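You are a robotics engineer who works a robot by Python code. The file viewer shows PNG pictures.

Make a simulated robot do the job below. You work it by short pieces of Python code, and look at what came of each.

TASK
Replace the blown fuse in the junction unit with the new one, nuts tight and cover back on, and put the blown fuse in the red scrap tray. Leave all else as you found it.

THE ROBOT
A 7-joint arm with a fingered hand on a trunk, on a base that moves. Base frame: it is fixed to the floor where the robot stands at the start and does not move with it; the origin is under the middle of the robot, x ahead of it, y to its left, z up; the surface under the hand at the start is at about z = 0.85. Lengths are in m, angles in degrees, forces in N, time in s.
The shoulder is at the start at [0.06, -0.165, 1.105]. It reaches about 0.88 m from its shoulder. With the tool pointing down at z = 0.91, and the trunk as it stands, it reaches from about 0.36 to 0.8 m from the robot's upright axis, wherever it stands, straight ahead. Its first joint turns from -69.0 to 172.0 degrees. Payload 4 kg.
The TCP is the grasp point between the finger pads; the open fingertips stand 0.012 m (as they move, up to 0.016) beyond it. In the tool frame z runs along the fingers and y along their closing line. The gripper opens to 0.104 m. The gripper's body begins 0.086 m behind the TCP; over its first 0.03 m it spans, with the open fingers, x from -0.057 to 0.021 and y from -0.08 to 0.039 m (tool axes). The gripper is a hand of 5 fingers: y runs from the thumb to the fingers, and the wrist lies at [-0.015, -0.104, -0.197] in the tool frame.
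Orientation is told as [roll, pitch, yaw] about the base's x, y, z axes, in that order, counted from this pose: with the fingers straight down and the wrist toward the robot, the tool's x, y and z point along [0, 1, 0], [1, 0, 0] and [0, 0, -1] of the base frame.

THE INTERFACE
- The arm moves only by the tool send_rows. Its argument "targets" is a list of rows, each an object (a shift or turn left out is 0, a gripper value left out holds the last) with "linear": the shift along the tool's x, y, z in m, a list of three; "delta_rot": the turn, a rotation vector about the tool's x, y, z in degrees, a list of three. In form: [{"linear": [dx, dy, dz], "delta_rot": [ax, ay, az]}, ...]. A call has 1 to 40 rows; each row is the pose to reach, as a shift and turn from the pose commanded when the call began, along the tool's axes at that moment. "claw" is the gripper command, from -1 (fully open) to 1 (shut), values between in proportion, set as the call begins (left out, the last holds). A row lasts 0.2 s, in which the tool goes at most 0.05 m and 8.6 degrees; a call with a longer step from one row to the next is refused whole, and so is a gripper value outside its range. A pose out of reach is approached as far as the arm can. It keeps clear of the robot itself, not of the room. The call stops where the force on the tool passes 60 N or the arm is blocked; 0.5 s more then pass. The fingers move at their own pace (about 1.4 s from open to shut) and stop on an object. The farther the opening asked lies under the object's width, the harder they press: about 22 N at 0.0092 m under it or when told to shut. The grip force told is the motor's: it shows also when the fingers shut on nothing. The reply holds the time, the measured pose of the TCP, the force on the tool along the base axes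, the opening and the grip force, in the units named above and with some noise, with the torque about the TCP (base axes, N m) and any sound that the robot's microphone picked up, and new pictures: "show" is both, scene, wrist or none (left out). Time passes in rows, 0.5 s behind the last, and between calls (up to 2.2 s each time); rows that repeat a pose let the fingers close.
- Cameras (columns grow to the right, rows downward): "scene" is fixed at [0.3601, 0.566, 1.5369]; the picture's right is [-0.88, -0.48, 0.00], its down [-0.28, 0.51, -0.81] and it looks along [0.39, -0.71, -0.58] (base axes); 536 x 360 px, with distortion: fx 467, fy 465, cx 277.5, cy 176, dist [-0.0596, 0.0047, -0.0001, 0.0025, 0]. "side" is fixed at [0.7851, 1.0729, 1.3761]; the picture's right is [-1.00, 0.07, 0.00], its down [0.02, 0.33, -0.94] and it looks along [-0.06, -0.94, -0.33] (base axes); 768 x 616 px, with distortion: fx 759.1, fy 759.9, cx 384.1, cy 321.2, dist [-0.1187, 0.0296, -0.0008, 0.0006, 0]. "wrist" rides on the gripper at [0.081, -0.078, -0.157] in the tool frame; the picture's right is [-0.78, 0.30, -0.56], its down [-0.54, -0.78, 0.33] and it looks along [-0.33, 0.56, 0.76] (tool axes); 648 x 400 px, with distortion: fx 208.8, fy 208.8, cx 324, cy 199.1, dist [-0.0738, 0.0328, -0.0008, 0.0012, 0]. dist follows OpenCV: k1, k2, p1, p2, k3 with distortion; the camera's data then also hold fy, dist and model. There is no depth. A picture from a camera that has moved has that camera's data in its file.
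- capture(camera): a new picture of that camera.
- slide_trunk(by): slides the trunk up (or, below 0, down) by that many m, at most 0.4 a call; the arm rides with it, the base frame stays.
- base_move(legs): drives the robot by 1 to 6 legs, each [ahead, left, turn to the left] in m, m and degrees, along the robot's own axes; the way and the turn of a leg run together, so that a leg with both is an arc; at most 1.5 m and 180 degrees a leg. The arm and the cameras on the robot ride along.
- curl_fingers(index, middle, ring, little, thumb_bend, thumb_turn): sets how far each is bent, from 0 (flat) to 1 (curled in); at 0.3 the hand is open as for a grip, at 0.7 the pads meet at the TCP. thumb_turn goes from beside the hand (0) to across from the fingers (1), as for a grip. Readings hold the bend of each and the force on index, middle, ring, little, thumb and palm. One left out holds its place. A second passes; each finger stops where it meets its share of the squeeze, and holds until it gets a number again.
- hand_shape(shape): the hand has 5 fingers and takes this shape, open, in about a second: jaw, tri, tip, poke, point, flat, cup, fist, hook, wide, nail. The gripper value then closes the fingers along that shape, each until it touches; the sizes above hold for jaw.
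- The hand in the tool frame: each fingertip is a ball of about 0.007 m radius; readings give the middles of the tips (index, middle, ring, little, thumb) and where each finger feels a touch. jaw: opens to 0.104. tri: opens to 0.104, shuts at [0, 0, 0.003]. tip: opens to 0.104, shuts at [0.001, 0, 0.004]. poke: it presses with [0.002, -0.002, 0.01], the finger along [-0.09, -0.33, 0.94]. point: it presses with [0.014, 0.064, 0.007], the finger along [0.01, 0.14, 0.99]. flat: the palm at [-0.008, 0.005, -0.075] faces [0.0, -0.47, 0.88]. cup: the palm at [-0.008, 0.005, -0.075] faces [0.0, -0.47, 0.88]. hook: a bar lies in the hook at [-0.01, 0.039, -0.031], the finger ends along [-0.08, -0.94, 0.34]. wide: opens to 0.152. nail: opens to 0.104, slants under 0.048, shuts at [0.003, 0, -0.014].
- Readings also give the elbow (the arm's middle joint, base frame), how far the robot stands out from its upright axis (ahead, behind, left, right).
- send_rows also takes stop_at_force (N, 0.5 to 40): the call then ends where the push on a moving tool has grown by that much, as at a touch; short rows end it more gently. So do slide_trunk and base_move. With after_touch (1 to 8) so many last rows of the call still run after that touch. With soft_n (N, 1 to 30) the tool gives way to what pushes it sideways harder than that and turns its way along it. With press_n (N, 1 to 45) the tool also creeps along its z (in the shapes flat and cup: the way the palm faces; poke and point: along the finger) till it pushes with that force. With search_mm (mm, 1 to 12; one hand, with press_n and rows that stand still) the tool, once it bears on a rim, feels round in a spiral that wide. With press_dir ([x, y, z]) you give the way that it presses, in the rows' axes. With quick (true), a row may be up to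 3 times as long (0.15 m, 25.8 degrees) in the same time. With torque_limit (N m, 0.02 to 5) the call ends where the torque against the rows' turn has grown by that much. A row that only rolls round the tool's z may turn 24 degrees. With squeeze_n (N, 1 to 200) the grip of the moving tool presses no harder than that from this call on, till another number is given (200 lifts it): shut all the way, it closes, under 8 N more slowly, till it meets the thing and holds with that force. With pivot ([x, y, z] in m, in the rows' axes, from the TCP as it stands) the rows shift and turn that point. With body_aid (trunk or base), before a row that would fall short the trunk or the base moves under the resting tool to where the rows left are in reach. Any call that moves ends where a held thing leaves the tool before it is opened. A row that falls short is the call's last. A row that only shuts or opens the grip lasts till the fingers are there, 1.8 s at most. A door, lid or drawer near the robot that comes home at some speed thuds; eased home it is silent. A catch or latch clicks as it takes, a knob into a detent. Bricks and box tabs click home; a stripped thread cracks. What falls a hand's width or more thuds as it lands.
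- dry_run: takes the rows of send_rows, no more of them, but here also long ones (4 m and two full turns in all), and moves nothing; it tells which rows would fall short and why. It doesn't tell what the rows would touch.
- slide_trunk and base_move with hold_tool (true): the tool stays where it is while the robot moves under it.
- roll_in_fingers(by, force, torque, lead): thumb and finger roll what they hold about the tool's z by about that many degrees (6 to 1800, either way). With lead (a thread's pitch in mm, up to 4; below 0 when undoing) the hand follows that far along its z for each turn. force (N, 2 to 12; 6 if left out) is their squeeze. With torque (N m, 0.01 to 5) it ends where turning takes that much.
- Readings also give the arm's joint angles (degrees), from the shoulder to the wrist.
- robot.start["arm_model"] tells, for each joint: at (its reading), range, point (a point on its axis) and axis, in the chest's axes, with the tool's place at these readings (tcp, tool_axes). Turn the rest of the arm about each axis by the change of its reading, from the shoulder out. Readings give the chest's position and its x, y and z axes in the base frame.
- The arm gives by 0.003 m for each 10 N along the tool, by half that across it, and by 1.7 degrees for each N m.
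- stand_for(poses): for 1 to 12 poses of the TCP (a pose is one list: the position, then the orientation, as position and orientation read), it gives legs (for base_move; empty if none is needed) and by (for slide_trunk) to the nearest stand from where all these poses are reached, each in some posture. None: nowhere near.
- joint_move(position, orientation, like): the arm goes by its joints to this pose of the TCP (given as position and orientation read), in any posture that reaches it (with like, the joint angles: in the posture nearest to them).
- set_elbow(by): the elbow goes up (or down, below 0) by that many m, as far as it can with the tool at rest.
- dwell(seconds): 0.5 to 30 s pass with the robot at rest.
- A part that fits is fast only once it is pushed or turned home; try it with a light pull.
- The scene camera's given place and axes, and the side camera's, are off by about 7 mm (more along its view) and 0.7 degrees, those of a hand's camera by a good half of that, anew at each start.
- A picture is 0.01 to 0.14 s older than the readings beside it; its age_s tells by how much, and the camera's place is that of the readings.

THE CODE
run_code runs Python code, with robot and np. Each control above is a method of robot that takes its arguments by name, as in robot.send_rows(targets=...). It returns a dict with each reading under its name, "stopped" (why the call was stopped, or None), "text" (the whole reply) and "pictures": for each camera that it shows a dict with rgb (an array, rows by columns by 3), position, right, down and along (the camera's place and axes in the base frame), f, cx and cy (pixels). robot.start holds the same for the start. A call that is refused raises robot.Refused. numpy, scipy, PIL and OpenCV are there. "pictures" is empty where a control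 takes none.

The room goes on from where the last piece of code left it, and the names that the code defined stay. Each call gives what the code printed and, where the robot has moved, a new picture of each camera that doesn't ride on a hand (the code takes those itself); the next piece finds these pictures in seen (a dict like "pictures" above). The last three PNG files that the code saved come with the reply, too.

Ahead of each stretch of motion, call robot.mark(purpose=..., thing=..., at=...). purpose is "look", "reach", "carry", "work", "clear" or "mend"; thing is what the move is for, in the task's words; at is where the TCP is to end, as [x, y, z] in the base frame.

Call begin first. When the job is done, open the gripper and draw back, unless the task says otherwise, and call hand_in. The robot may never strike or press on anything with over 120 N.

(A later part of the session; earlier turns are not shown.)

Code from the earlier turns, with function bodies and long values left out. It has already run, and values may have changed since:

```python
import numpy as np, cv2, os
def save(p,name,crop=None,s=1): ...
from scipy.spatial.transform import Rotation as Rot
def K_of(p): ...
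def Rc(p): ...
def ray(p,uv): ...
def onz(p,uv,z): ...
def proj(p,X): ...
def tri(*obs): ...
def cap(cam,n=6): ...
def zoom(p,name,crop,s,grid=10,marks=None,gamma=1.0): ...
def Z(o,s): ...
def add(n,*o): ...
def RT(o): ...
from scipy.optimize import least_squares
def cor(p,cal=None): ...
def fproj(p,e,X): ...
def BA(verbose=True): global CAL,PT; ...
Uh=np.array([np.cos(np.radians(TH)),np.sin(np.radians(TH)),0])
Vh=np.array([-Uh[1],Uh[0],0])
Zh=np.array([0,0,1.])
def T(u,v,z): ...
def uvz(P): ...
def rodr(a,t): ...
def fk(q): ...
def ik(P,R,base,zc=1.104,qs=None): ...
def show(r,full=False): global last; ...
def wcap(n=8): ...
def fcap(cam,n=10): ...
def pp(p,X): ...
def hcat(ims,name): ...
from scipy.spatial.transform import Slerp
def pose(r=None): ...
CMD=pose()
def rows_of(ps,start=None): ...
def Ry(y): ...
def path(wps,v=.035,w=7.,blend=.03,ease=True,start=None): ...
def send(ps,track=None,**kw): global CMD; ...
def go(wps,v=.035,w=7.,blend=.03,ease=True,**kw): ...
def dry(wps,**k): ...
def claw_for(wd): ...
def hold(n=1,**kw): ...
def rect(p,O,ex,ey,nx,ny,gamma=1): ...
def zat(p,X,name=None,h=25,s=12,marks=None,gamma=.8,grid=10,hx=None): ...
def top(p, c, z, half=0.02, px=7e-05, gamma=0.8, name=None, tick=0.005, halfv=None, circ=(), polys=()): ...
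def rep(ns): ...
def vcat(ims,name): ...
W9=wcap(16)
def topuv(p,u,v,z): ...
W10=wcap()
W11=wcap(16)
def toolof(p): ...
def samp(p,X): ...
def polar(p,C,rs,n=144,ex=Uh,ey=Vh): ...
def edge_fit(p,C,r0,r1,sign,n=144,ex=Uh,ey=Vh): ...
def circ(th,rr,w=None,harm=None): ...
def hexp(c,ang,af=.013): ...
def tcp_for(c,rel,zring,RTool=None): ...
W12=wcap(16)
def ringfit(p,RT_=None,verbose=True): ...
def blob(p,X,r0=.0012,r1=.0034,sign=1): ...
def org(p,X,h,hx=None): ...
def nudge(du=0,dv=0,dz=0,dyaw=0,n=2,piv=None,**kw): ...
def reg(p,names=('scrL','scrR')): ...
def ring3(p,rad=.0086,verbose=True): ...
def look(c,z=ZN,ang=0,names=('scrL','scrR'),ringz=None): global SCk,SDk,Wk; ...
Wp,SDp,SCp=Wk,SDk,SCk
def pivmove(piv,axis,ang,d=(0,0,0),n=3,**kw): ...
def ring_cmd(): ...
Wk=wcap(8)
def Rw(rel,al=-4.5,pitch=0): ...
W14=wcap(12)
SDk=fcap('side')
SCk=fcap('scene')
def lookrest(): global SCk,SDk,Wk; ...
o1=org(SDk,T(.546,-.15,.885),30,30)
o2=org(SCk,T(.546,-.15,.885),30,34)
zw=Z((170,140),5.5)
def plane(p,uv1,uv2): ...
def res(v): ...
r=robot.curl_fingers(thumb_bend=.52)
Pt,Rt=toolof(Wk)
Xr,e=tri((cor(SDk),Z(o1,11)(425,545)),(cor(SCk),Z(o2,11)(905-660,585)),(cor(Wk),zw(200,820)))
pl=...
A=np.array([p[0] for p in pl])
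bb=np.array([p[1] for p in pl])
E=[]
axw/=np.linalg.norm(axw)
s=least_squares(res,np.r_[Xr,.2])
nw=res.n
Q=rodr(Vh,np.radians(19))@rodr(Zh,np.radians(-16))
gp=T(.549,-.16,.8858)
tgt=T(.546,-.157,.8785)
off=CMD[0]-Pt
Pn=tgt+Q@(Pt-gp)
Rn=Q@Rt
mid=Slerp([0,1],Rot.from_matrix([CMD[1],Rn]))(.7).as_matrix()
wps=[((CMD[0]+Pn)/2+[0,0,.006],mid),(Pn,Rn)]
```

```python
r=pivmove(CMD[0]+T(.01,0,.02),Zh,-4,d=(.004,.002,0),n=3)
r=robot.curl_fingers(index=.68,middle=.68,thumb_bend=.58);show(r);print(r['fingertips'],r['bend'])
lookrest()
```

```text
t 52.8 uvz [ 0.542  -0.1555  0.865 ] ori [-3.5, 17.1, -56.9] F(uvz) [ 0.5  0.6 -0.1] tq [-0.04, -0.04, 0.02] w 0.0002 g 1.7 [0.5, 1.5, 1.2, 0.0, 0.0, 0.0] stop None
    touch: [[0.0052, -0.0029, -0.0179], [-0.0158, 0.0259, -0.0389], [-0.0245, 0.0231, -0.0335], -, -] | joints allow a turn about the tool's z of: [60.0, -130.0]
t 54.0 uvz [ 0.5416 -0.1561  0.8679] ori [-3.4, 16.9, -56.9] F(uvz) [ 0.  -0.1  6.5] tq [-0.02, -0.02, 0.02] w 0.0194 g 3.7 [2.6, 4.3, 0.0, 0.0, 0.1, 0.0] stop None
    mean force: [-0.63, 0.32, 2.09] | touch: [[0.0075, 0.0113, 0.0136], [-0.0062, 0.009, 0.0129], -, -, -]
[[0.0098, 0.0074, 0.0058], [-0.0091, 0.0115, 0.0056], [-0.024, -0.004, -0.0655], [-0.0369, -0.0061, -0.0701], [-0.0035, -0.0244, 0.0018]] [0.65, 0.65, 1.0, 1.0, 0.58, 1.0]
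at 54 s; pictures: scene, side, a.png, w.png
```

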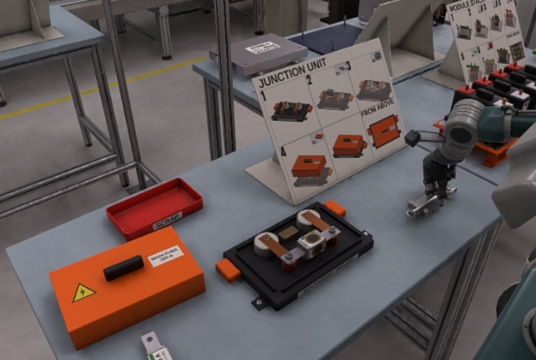

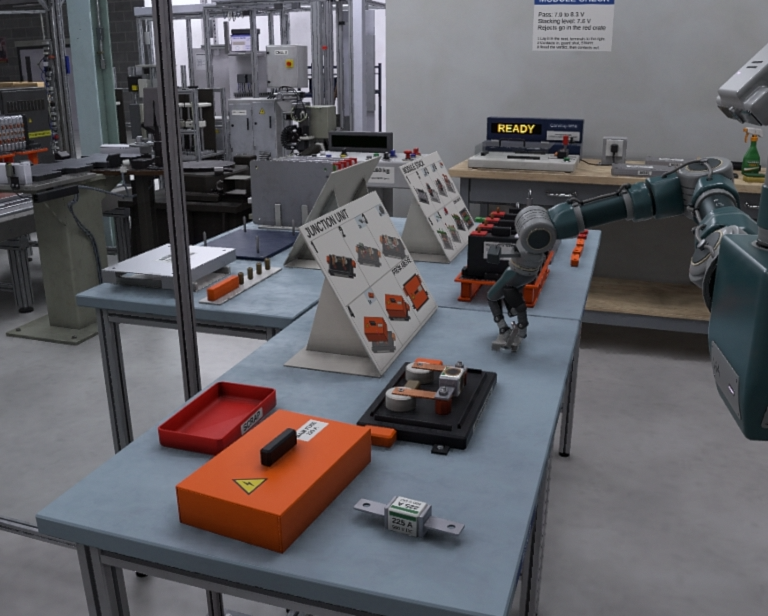

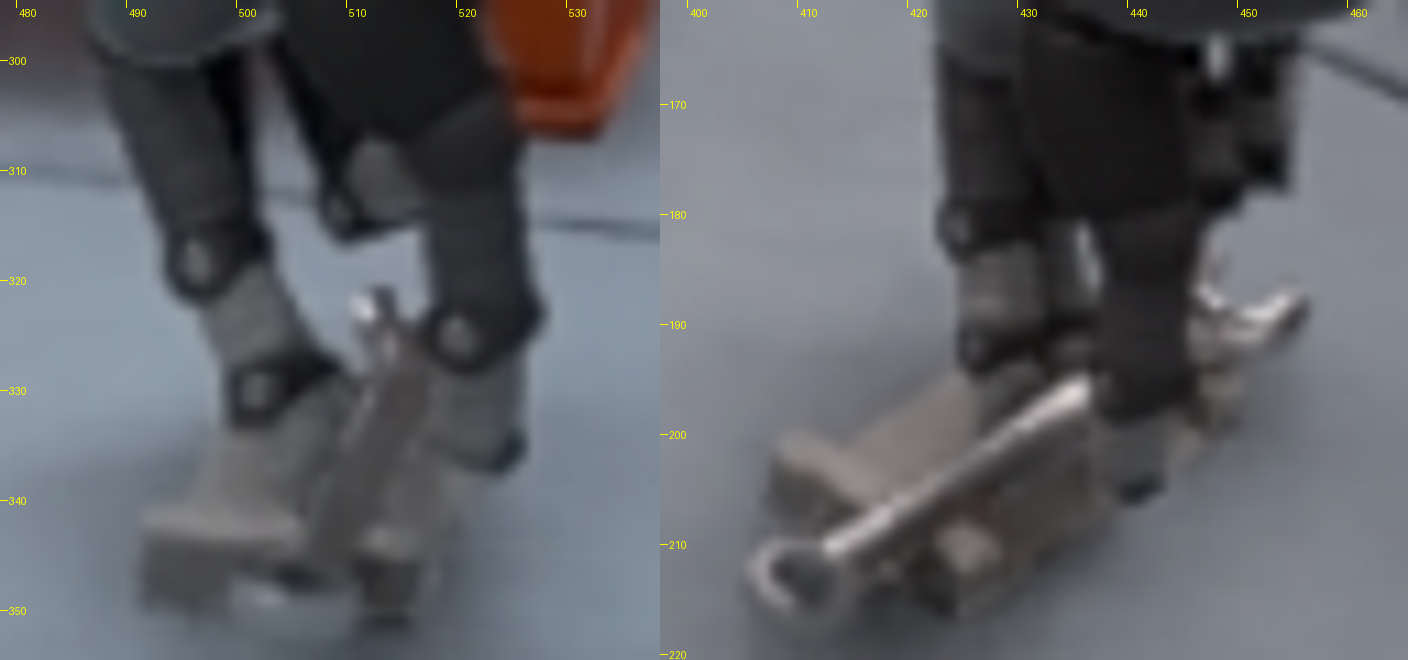

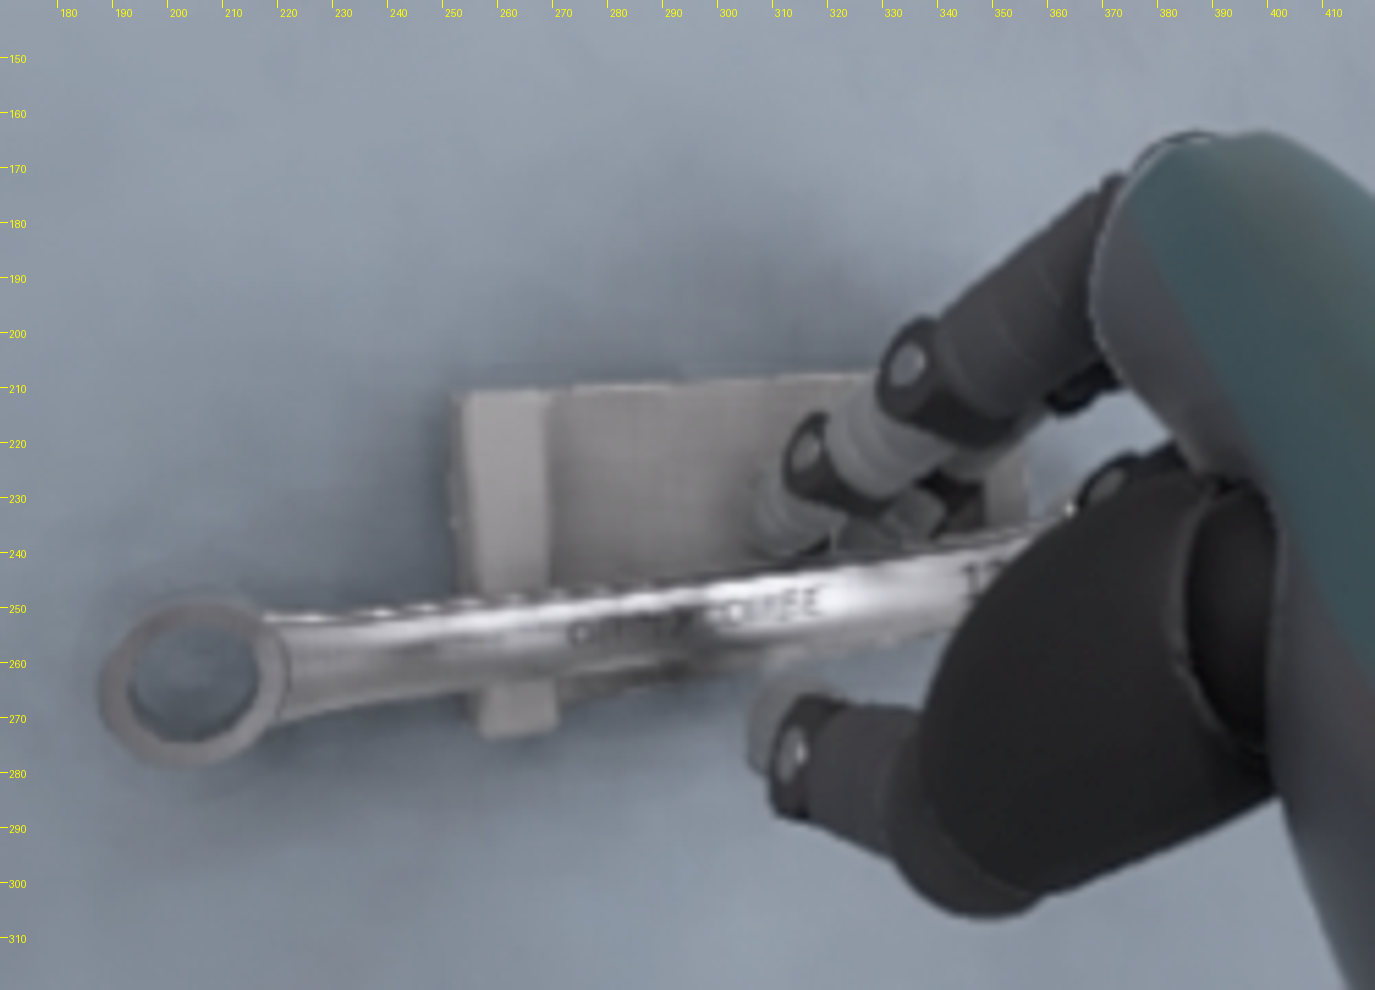

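```python
RG3=Rw(0,-2.5)
wps=[(CMD[0]+T(.005,0,.006),CMD[1]),(CMD[0]+T(.005,0,.022),CMD[1]),(T(.538,-.162,.886),RG3)]
robot.mark(purpose='mend',thing='wrench, new grip',at=wps[-1][0].round(4).tolist())
r=go(wps,v=.008,w=7,blend=.003,claw=claw_for(.034))
print(r['fingertips'],r['joint angles'])
W16=wcap(12);SDk=fcap('side');SCk=fcap('scene');Pt,Rt=toolof(W16);print(uvz(Pt))
vcat([top(p,(.54,-.145),z,half=.03,halfv=.11,px=.00017,tick=.01) for p,z in((W16,.8663),(W16,.8708),(SCk,.8683))],'a.png')
zat(SDk,T(.546,-.15,.87),'b.png',h=24,hx=30,s=14)
```

```text
t 56.9 uvz [ 0.5376 -0.1616  0.8848] ori [0.2, -2.6, -21.8] F(uvz) [-0.1  0.4  0.4] tq [0.03, 0.0, -0.03] w 0.033 g 0.1 [0.0, 0.0, 0.1, 0.1, 0.0, 0.1] stop None
    joints allow a turn about the tool's z of: [0.0, 0.0]
[[0.0073, 0.0239, 0.0036], [-0.0084, 0.024, 0.0038], [-0.0254, -0.0069, -0.0558], [-0.0368, -0.0077, -0.0618], [-0.0002, -0.0252, 0.0027]] [46.6, 117.9, -70.0, 112.1, 94.6, -25.8, 9.1]
[ 0.53809456 -0.1629084   0.88407001]
at 57 s; pictures: scene, side, a.png, b.png
```

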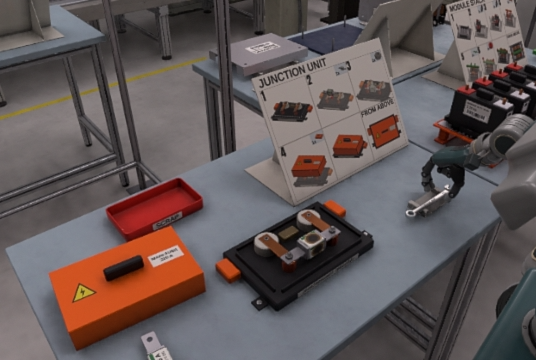

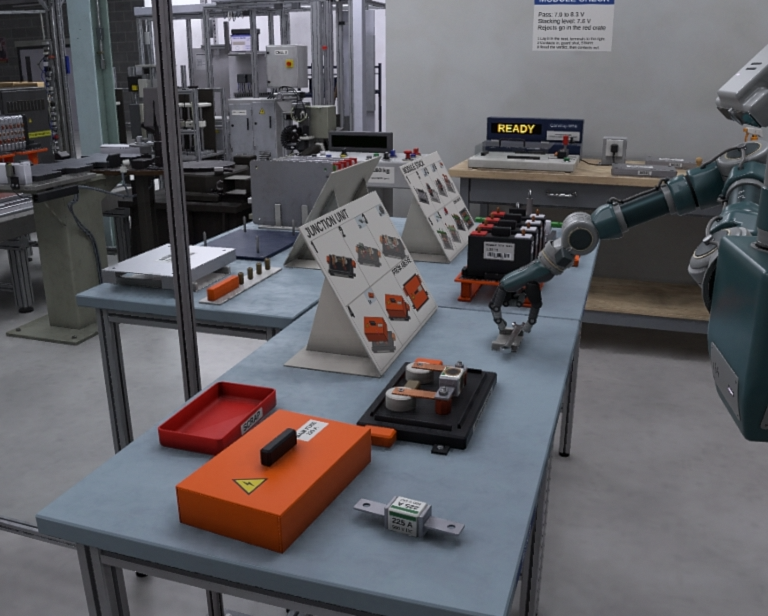

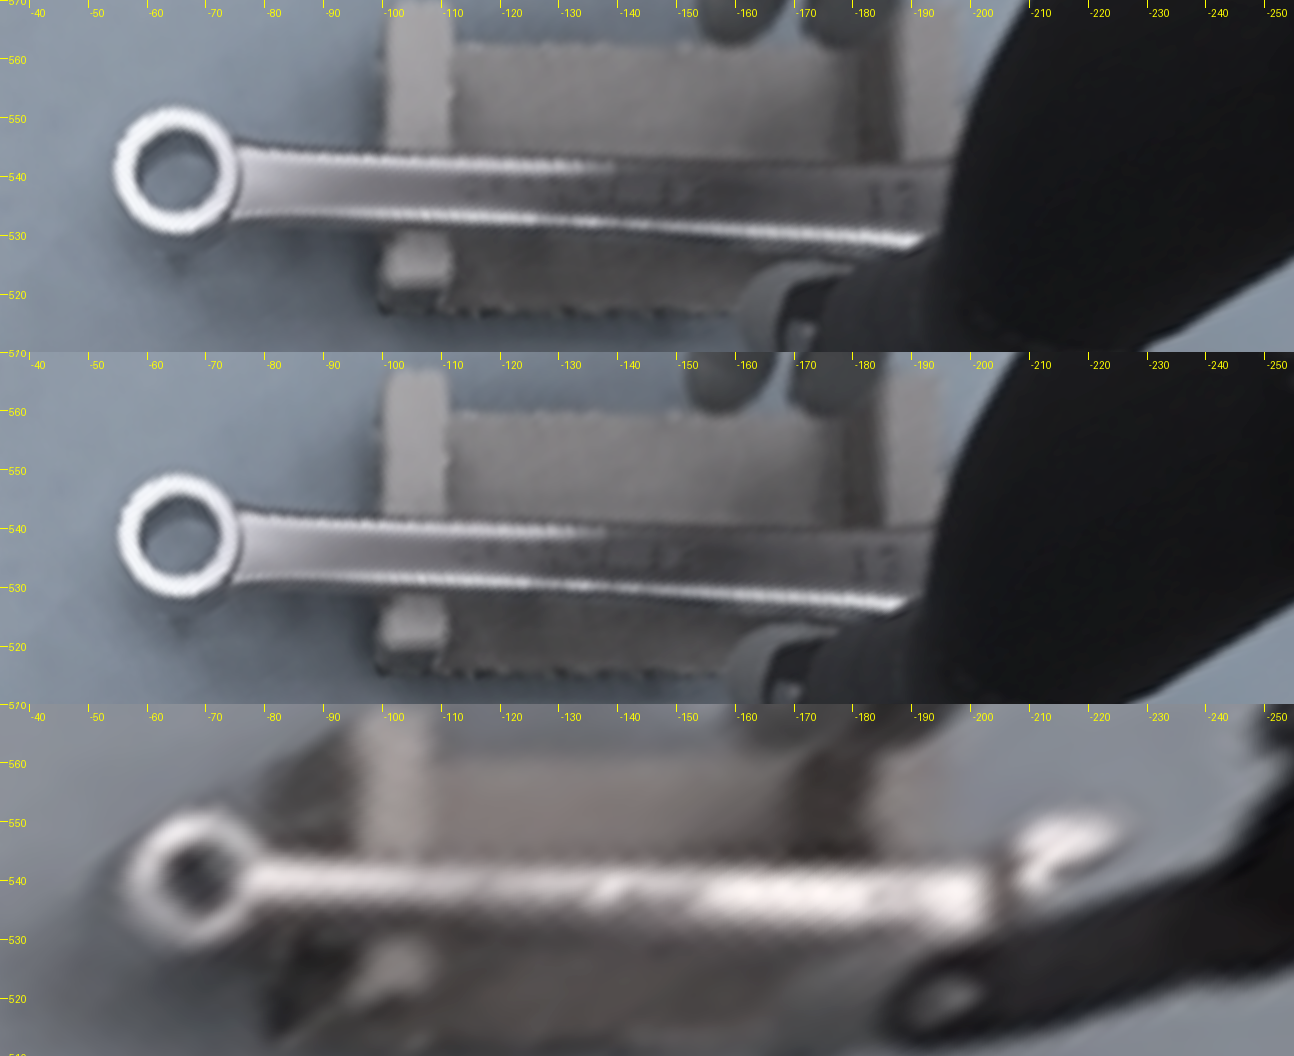

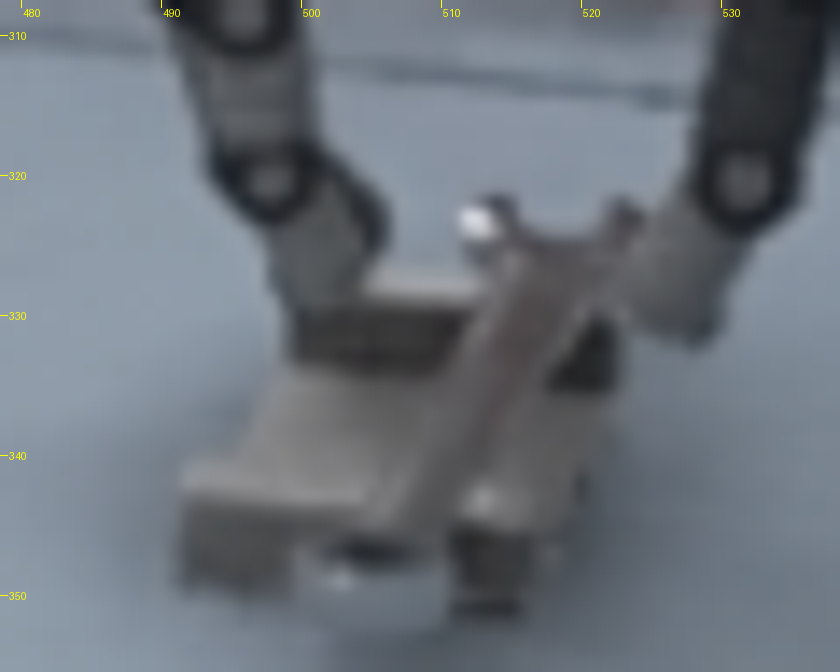

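```python
RG3=Rw(-1.95,-2.5)
mP=(Pt+pose()[0])/2
tg=T(.5372,-.1605,.8701)
robot.mark(purpose='reach',thing='wrench',at=tg.round(4).tolist())
r=go([(CMD[0]+tg-mP,RG3)],v=.006)
W17=wcap(12);Pt,Rt=toolof(W17);print(uvz(Pt))
RING_T=Rt.T@(T(.5387,-.0653,.8708)-Pt);print(RING_T);ring3(W17)
RING_T=toolof(W16)[1].T@(T(.5387,-.0653,.8708)-toolof(W16)[0]);ring3(W16)
```

```text
t 58.1 uvz [ 0.5366 -0.1605  0.8697] ori [0.2, -2.6, -23.2] F(uvz) [0.7 0.2 1.1] tq [-0.04, 0.0, 0.01] w 0.033 g 0.1 [0.0, 0.0, 0.0, 0.0, 0.0, 0.1] stop None
    joints allow a turn about the tool's z of: [0.0, 0.0]
[ 0.53713019 -0.16106908  0.86943259]
[ 0.09578067 -0.00103903 -0.00101672]
ring (z held) [ 0.5388 -0.0653  0.8708] by size [ 0.5386 -0.0653  0.8712] tool [ 0.0958 -0.0009 -0.001 ] [ 0.0958 -0.0012 -0.0015] 0.00709 0.01016
ring (z held) [ 0.5388 -0.0654  0.8708] by size [ 0.5385 -0.0655  0.8714] tool [ 0.0975 -0.0002  0.0134] [ 0.0974 -0.0005  0.0128] 0.00708 0.01018
at 58 s; pictures: scene, side
```

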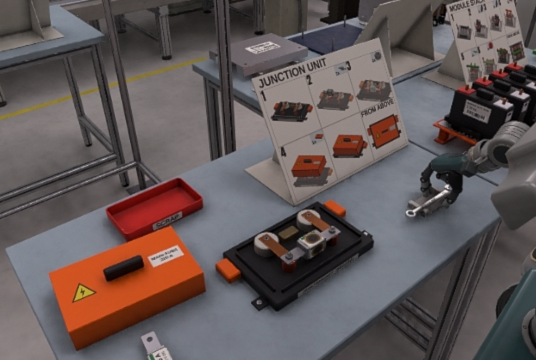

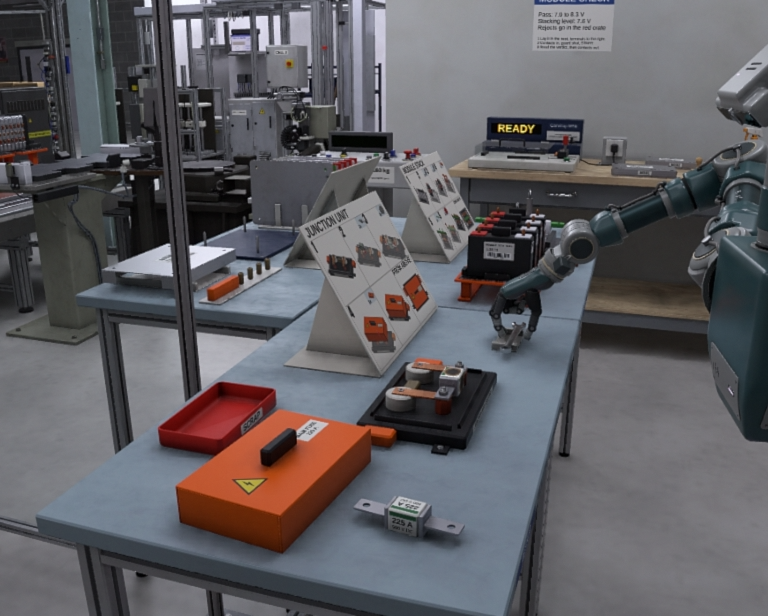

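```python
CMD=(CMD[0]+[0,0,.0005],CMD[1])
r=robot.send_rows(targets=[{'linear':(CMD[1].T@np.array([0,0,.0005])).tolist()}]*7,claw=1.0,squeeze_n=7.5);show(r);print(r['fingertips'])
W18=wcap(12);Pt,Rt=toolof(W18);print(uvz(Pt));RING_T=np.array([.0958,-.001,-.0006]);C,C1=ring3(W18)
zoom(W18,'w.png',(170,140,400,320),5.5)
```

```text
t 60.8 uvz [ 0.537  -0.1606  0.8701] ori [0.2, -2.6, -23.2] F(uvz) [-0.5  0.4  0.5] tq [0.01, -0.02, 0.02] w 0.007 g 7.8 [1.3, 0.4, 0.1, 0.1, 1.7, 0.1] stop None
    mean force: [0.07, 0.0, -0.19] | touch: [[0.0067, 0.0007, -0.003], [-0.0083, 0.0027, -0.0029], -, -, [0.0022, -0.0017, -0.0034]] | joints allow a turn about the tool's z of: [0.0, 0.0]
[[0.0077, 0.0034, 0.0032], [-0.0093, 0.005, 0.0022], [-0.0247, -0.006, -0.0648], [-0.0366, -0.0063, -0.0701], [0.0006, -0.0059, 0.0001]]
[ 0.53761161 -0.16125566  0.86976135]
ring (z held) [ 0.553  -0.0653  0.8707] by size [ 0.5492 -0.0659  0.8769] tool [0.0963 0.0128 0.    ] [ 0.0957  0.0092 -0.0064] 0.00792 0.01003
at 61 s; pictures: scene, side, w.png
```

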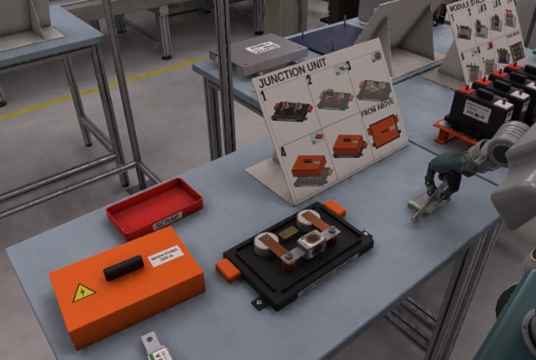

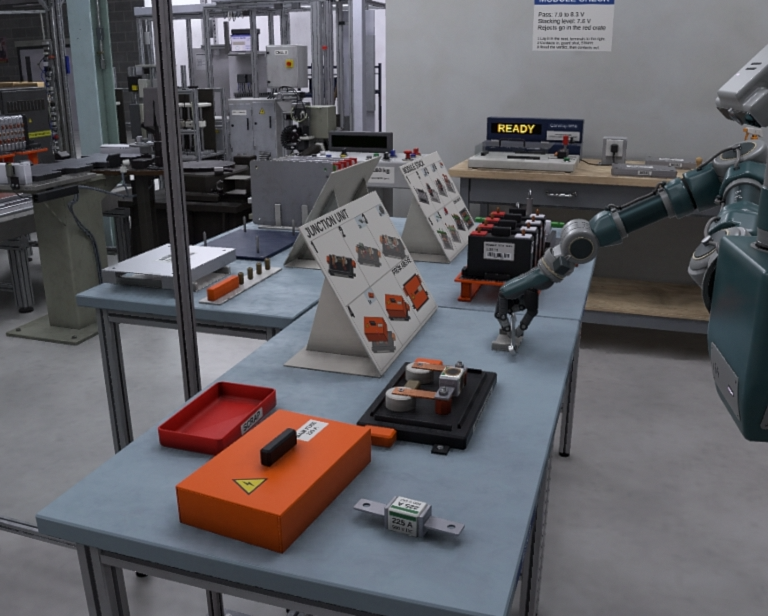

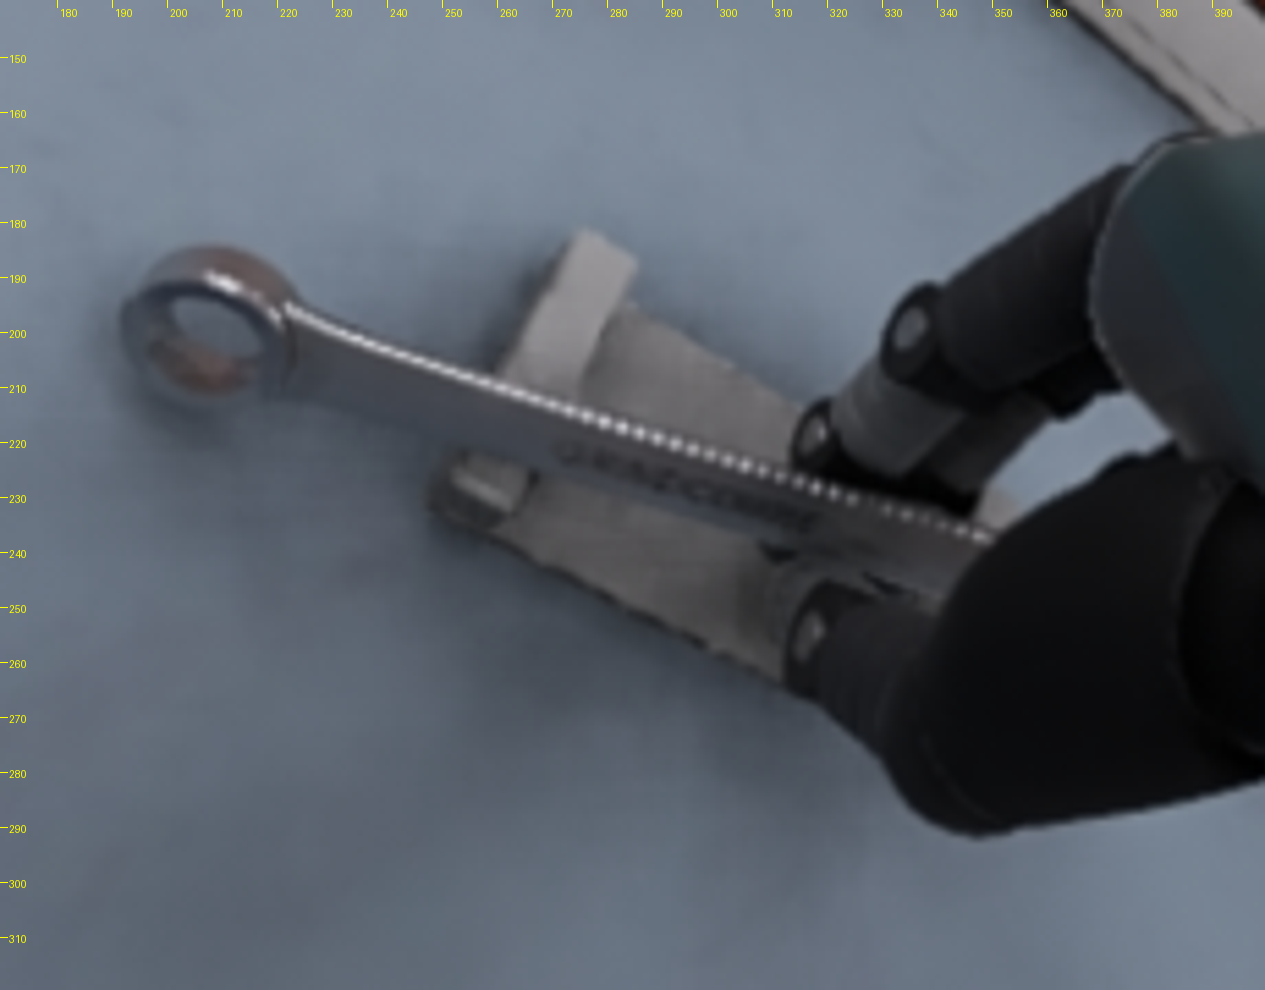

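```python
robot.mark(purpose='mend',thing='wrench, new grip',at=(CMD[0]+[0,0,.002]).round(4).tolist())
r=send([(CMD[0]+T(.001,0,.001),CMD[1]),(CMD[0]+T(.002,0,.002),CMD[1]),(CMD[0]+T(.002,0,.002),CMD[1])],claw=claw_for(.036))
print(r['fingertips'])
lookrest()
vcat([top(p,(.54,-.145),z,half=.03,halfv=.11,px=.00017,tick=.01) for p,z in((Wk,.8685),(SCk,.8685))],'b.png')
```

```text
t 61.9 uvz [ 0.5387 -0.1584  0.8726] ori [0.2, -2.6, -23.2] F(uvz) [-0.3  0.7  0.1] tq [0.03, 0.01, 0.01] w 0.0249 g 0.0 [0.0, 0.1, 0.1, 0.0, 0.1, 0.1] stop None
    joints allow a turn about the tool's z of: [0.0, 0.0]
[[0.0072, 0.0185, 0.0033], [-0.0076, 0.0201, 0.0025], [-0.025, -0.007, -0.0616], [-0.0356, -0.0077, -0.0678], [0.0002, -0.0194, 0.0027]]
at 62 s; pictures: scene, side, a.png, w.png, b.png
```

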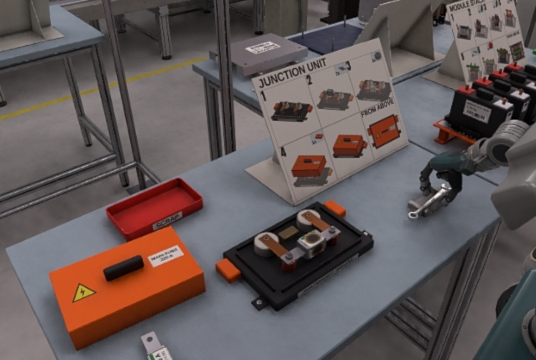

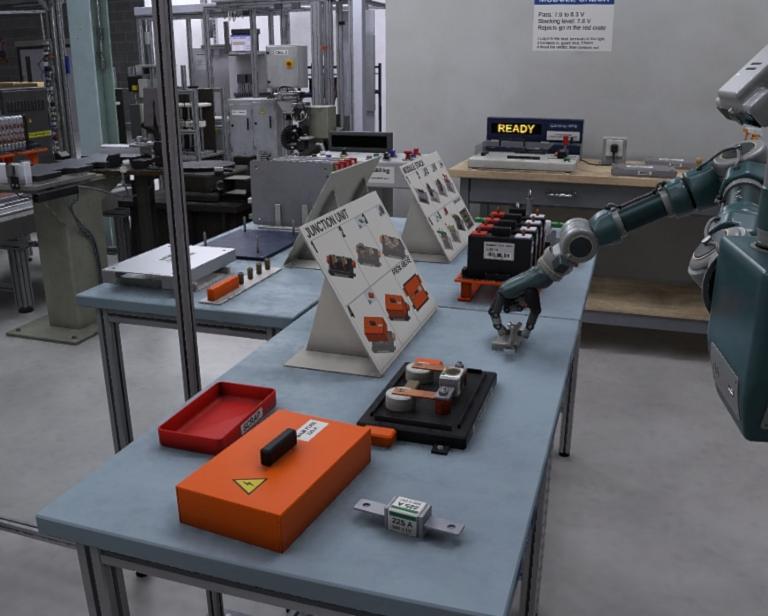

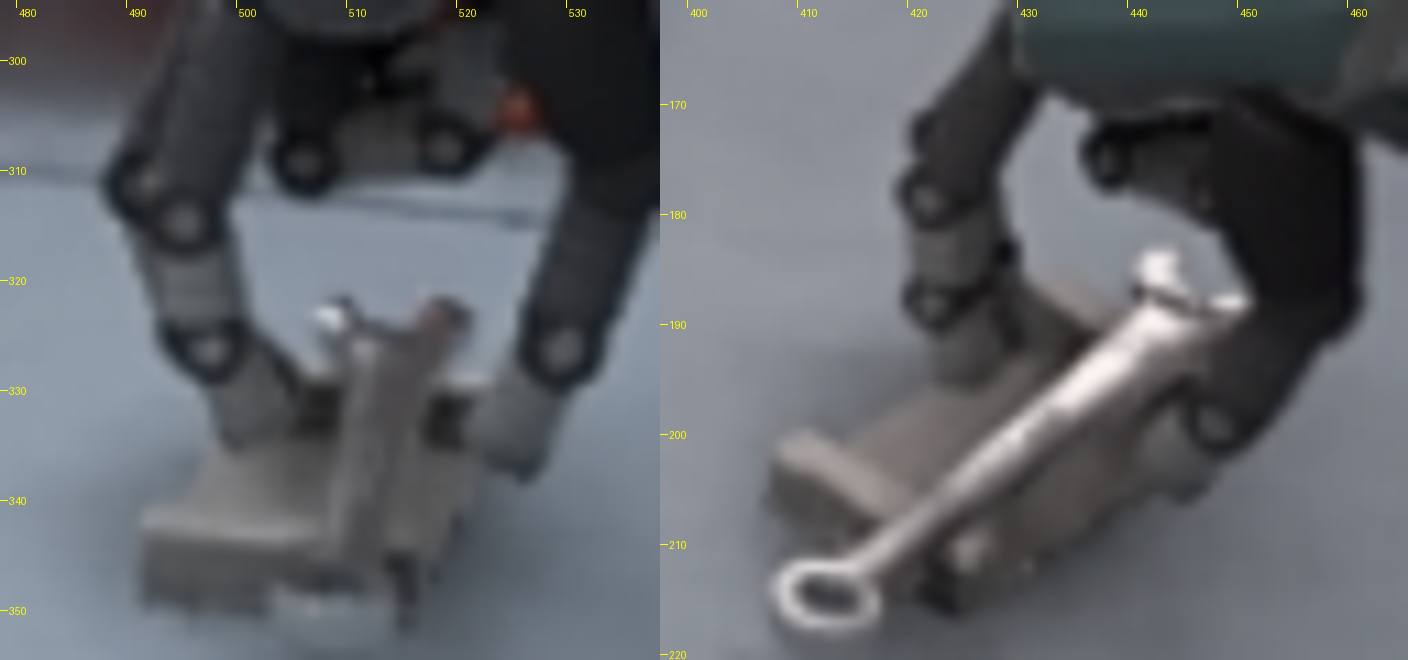

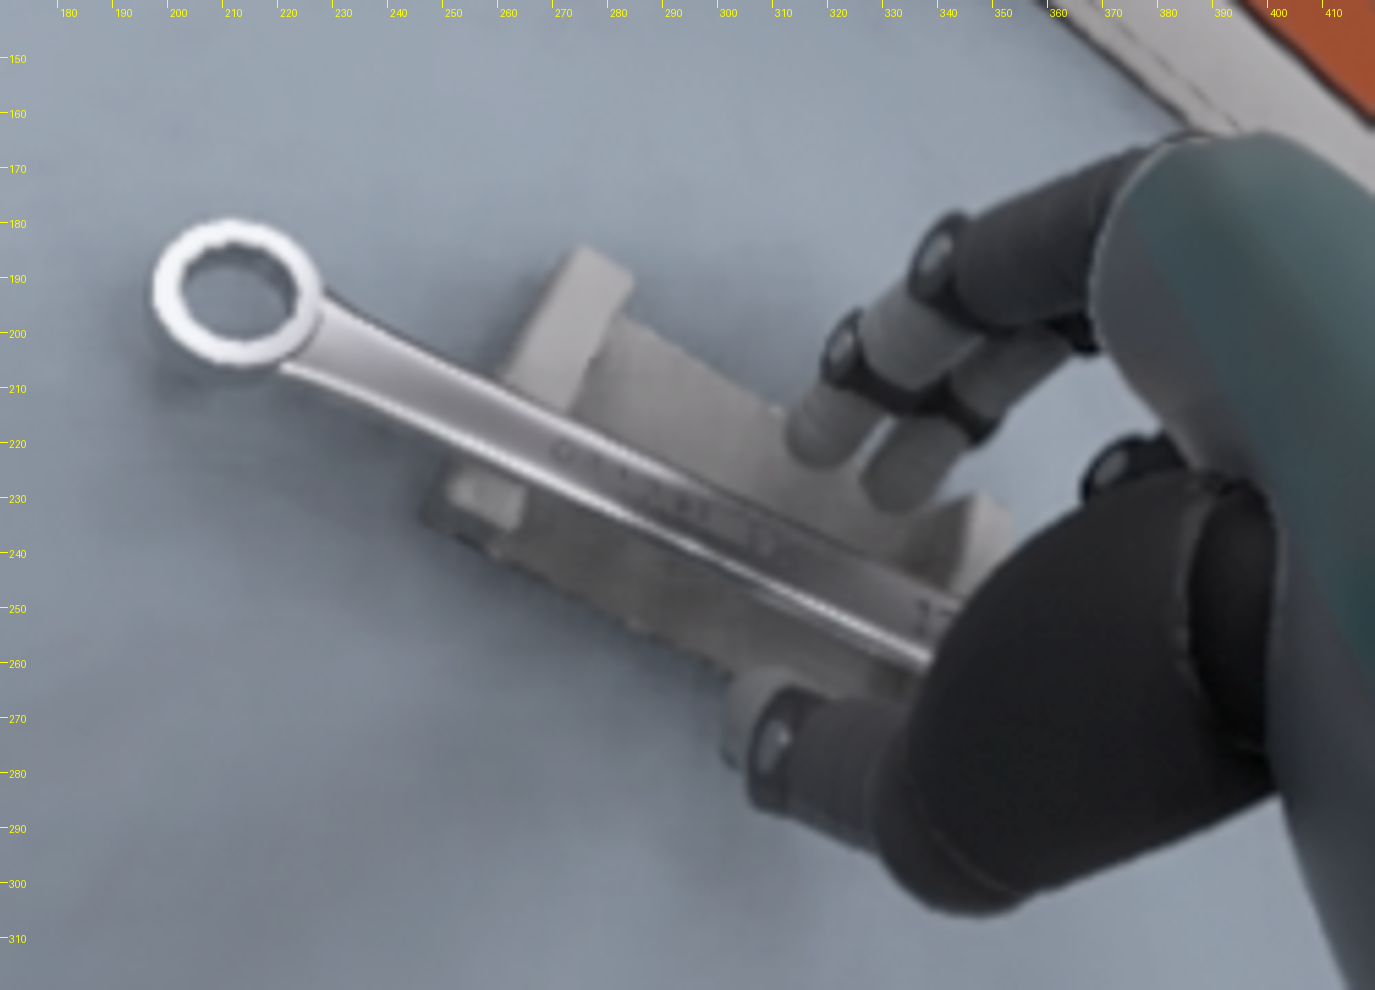

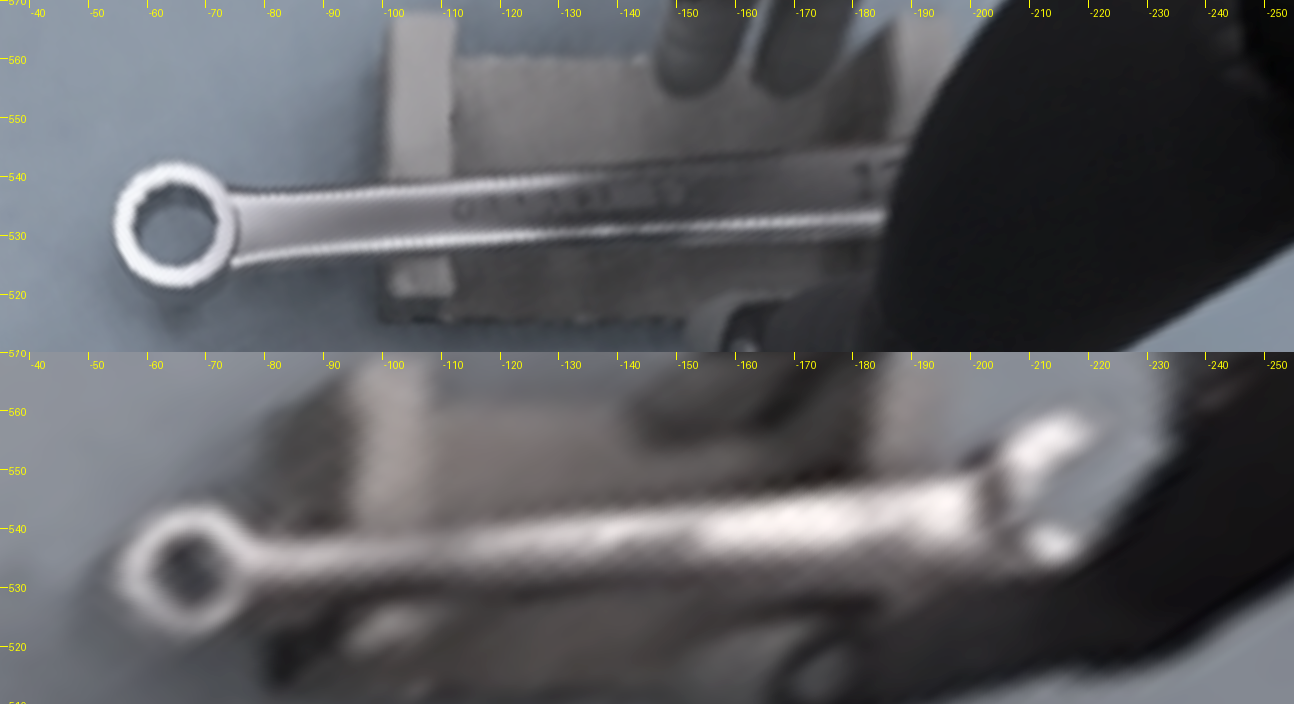

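```python
def ringpose(p,C,n=None,verbose=True,rad=.00862):
    n=Zh.copy() if n is None else n.copy();C=C.copy();o=cor(p)['position']
    for it in range(5):
        ex=Uh-(Uh@n)*n;ex/=np.linalg.norm(ex);ey=np.cross(n,ex);P=[]
        wide=.0022 if it<2 else .0013
        for r0,sg in((.0071,1),(.01015,-1)):
            th,rr,g=edge_fit(p,C,r0-wide,r0+wide,sg,n=72,ex=ex,ey=ey)
            Q=C+rr[:,None]*(np.cos(th)[:,None]*ex+np.sin(th)[:,None]*ey);d=Q-o;P.append((d/np.linalg.norm(d,axis=1)[:,None],g/np.median(g)))
        n0=n.copy();C0=C.copy()
        def res(v):
            nn=n0+v[3]*ex+v[4]*ey;nn/=np.linalg.norm(nn);out=[]
            for (d,g),r0,sg in zip(P,(rad-.00153,rad+.00153),(-1,1)):
                Q=o+d*(((v[:3]-o)@nn)/(d@nn))[:,None];out.append((np.linalg.norm(Q-v[:3],axis=1)-r0-sg*v[5])/.0001*np.clip(g,0,1))
            return np.r_[np.concatenate(out),v[3:5]/(.02 if it<2 else .3),(v[2]-C0[2])/(.001 if it<2 else .01)]
        s=least_squares(res,np.r_[C,0,0,0],loss='cauchy',f_scale=1.5,x_scale=[.001,.001,.001,.05,.05,.0001])
        C=s.x[:3];n=n0+s.x[3]*ex+s.x[4]*ey;n/=np.linalg.norm(n)
    Pt,Rt=toolof(p);nt=Rt.T@n
    if verbose:print('ring',uvz(C).round(4),'lean U,V deg',np.degrees(uvz(n)[:2]).round(1),'| tool',(Rt.T@(C-Pt)).round(4),np.degrees(nt[:2]).round(1),'rms',np.median(abs(s.fun)).round(2))
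    return C,n
W19=Wk
for p,C in((W9,T(.5476,-.0746,.8708)),(W10,T(.5479,-.0744,.8708)),(W11,T(.548,-.0749,.8708)),(W14,T(.5462,-.0711,.8708)),(W16,T(.5388,-.0654,.8708)),(W17,T(.5388,-.0653,.8708)),(W19,T(.5305,-.065,.8708)),(W12,T(.5875,.1321,.9245)),(Wp,T(.5838,.1332,.9154))):
    ringpose(p,C)
print(uvz(toolof(W19)[0]),uvz(pose()[0]),uvz(CMD[0]))
```

```text
ring [ 0.5477 -0.0745  0.8705] lean U,V deg [-1.2 -1.5] | tool [ 0.0898 -0.0007  0.0275] [-1.6 -1.1] rms 0.76
ring [ 0.5474 -0.0744  0.8721] lean U,V deg [1.5 0.1] | tool [ 0.0932 -0.0012 -0.0006] [0.1 1.6] rms 0.56
ring [ 0.5478 -0.0749  0.8713] lean U,V deg [1.1 0.5] | tool [ 0.0928 -0.0007  0.0003] [0.5 1.3] rms 0.57
ring [ 0.5461 -0.0712  0.871 ] lean U,V deg [ 0.4 -0.3] | tool [ 0.097  -0.0009 -0.0032] [-0.4  4.7] rms 0.65
ring [ 0.5391 -0.0654  0.8704] lean U,V deg [-1.   0.4] | tool [ 0.0975 -0.      0.0138] [0.5 1.6] rms 0.74
ring [ 0.5391 -0.0652  0.8702] lean U,V deg [-1.1 -0.2] | tool [ 0.0959 -0.0007 -0.0004] [0.  1.4] rms 0.65
ring [ 0.5306 -0.0649  0.8712] lean U,V deg [-1.   0.7] | tool [ 0.0961 -0.0106  0.001 ] [0.8 1.5] rms 0.57
ring [0.5884 0.1323 0.9234] lean U,V deg [2.2 1.7] | tool [0.0918 0.0008 0.0029] [1.8 2. ] rms 0.95
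ring [0.5835 0.1331 0.916 ] lean U,V deg [ 2.2 -1.7] | tool [ 0.0911 -0.0002 -0.004 ] [-1.8  2.1] rms 0.86
[ 0.53844257 -0.16130184  0.87235126] [ 0.53873069 -0.15837463  0.8726    ] [ 0.53933439 -0.16024579  0.874165  ]
at 62 s; pictures: none, as the robot has not moved
```

```python
robot.mark(purpose='reach',thing='wrench',at=T(.5385,-.158,.8717).round(4).tolist())
r=send([(CMD[0]+T(0,.001,-.0003),Rw(1,-1.2)),(CMD[0]+T(0,.002,-.0006),Rw(3.5,0))])
W20=wcap(12);Pt,Rt=toolof(W20);print(uvz(Pt))
RING_T=Rt.T@(T(.5306,-.0649,.8708)-Pt);print(RING_T);ring3(W20);ringpose(W20,T(.5306,-.0649,.8708))
top(W20,(.535,-.125),.8665,half=.025,halfv=.08,px=.00013,tick=.01,name='a.png')
```

```text
t 62.9 uvz [ 0.5392 -0.1571  0.8716] ori [-0.1, 0.2, -18.0] F(uvz) [-0.7  0.4  0.1] tq [0.02, 0.0, 0.0] w 0.0363 g 0.1 [0.1, 0.1, 0.1, 0.1, 0.1, 0.0] stop None
    joints allow a turn about the tool's z of: [0.0, -170.0]
[ 0.53845801 -0.15897556  0.87247355]
[ 0.09438701 -0.00178715  0.00163022]
ring (z held) [ 0.5315 -0.0637  0.8708] by size [ 0.5305 -0.064   0.8729] tool [ 0.0955 -0.0008  0.0016] [ 0.0953 -0.0018 -0.0004] 0.00715 0.01028
ring [ 0.531  -0.0639  0.8718] lean U,V deg [-1.2  0.1] | tool [ 0.0954 -0.0013  0.0006] [ 0.1 -1.4] rms 0.63
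at 63 s; pictures: scene, side, a.png
```

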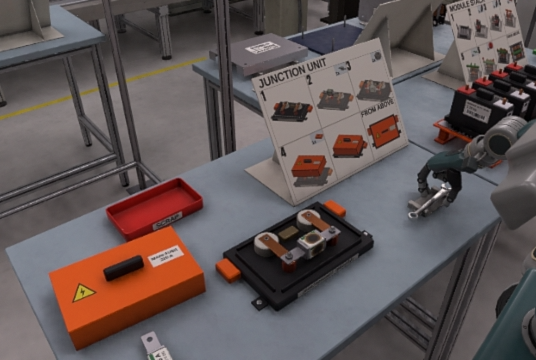

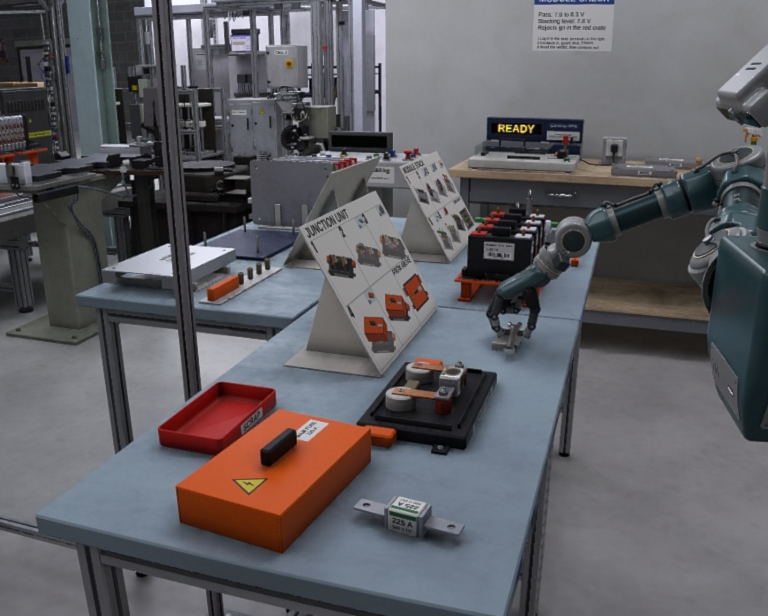

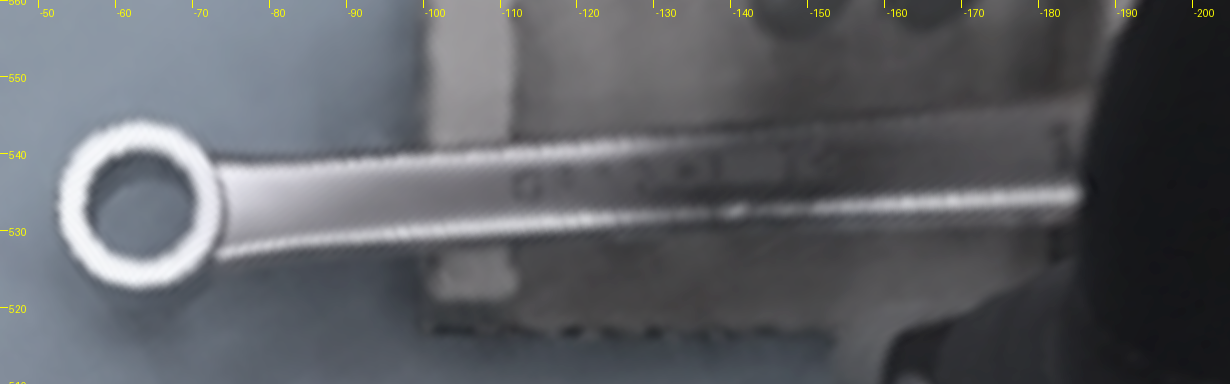

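```python
r=hold(1,claw=1.0,squeeze_n=14);print(r['fingertips'])
W21=wcap(12);Pt,Rt=toolof(W21);print(uvz(Pt))
C,n=ringpose(W21,T(.5312,-.064,.8712))
zoom(W21,'w.png',(170,140,400,320),5.5)
```

```text
t 64.8 uvz [ 0.5393 -0.157   0.8715] ori [-0.1, 0.2, -18.0] F(uvz) [-0.5  0.   1.1] tq [0.02, 0.01, 0.01] w 0.0094 g 13.9 [5.9, 6.5, 0.0, 0.1, 12.5, 0.1] stop None
    mean force: [0.25, -0.05, 0.05] | touch: [[0.0094, 0.0043, 0.0039], [-0.0094, 0.0049, 0.004], -, -, [-0.0004, -0.009, 0.0035]] | joints allow a turn about the tool's z of: [0.0, -170.0]
[[0.0095, 0.0113, 0.0036], [-0.0091, 0.0092, 0.0042], [-0.024, -0.0073, -0.0597], [-0.0357, -0.0083, -0.0648], [-0.0002, -0.0142, 0.0022]]
[ 0.53850518 -0.15883129  0.87236166]
ring [ 0.5332 -0.0641  0.8719] lean U,V deg [1.  0.7] | tool [0.0949 0.0006 0.0005] [0.6 0.9] rms 0.64
at 65 s; pictures: scene, side, w.png
```

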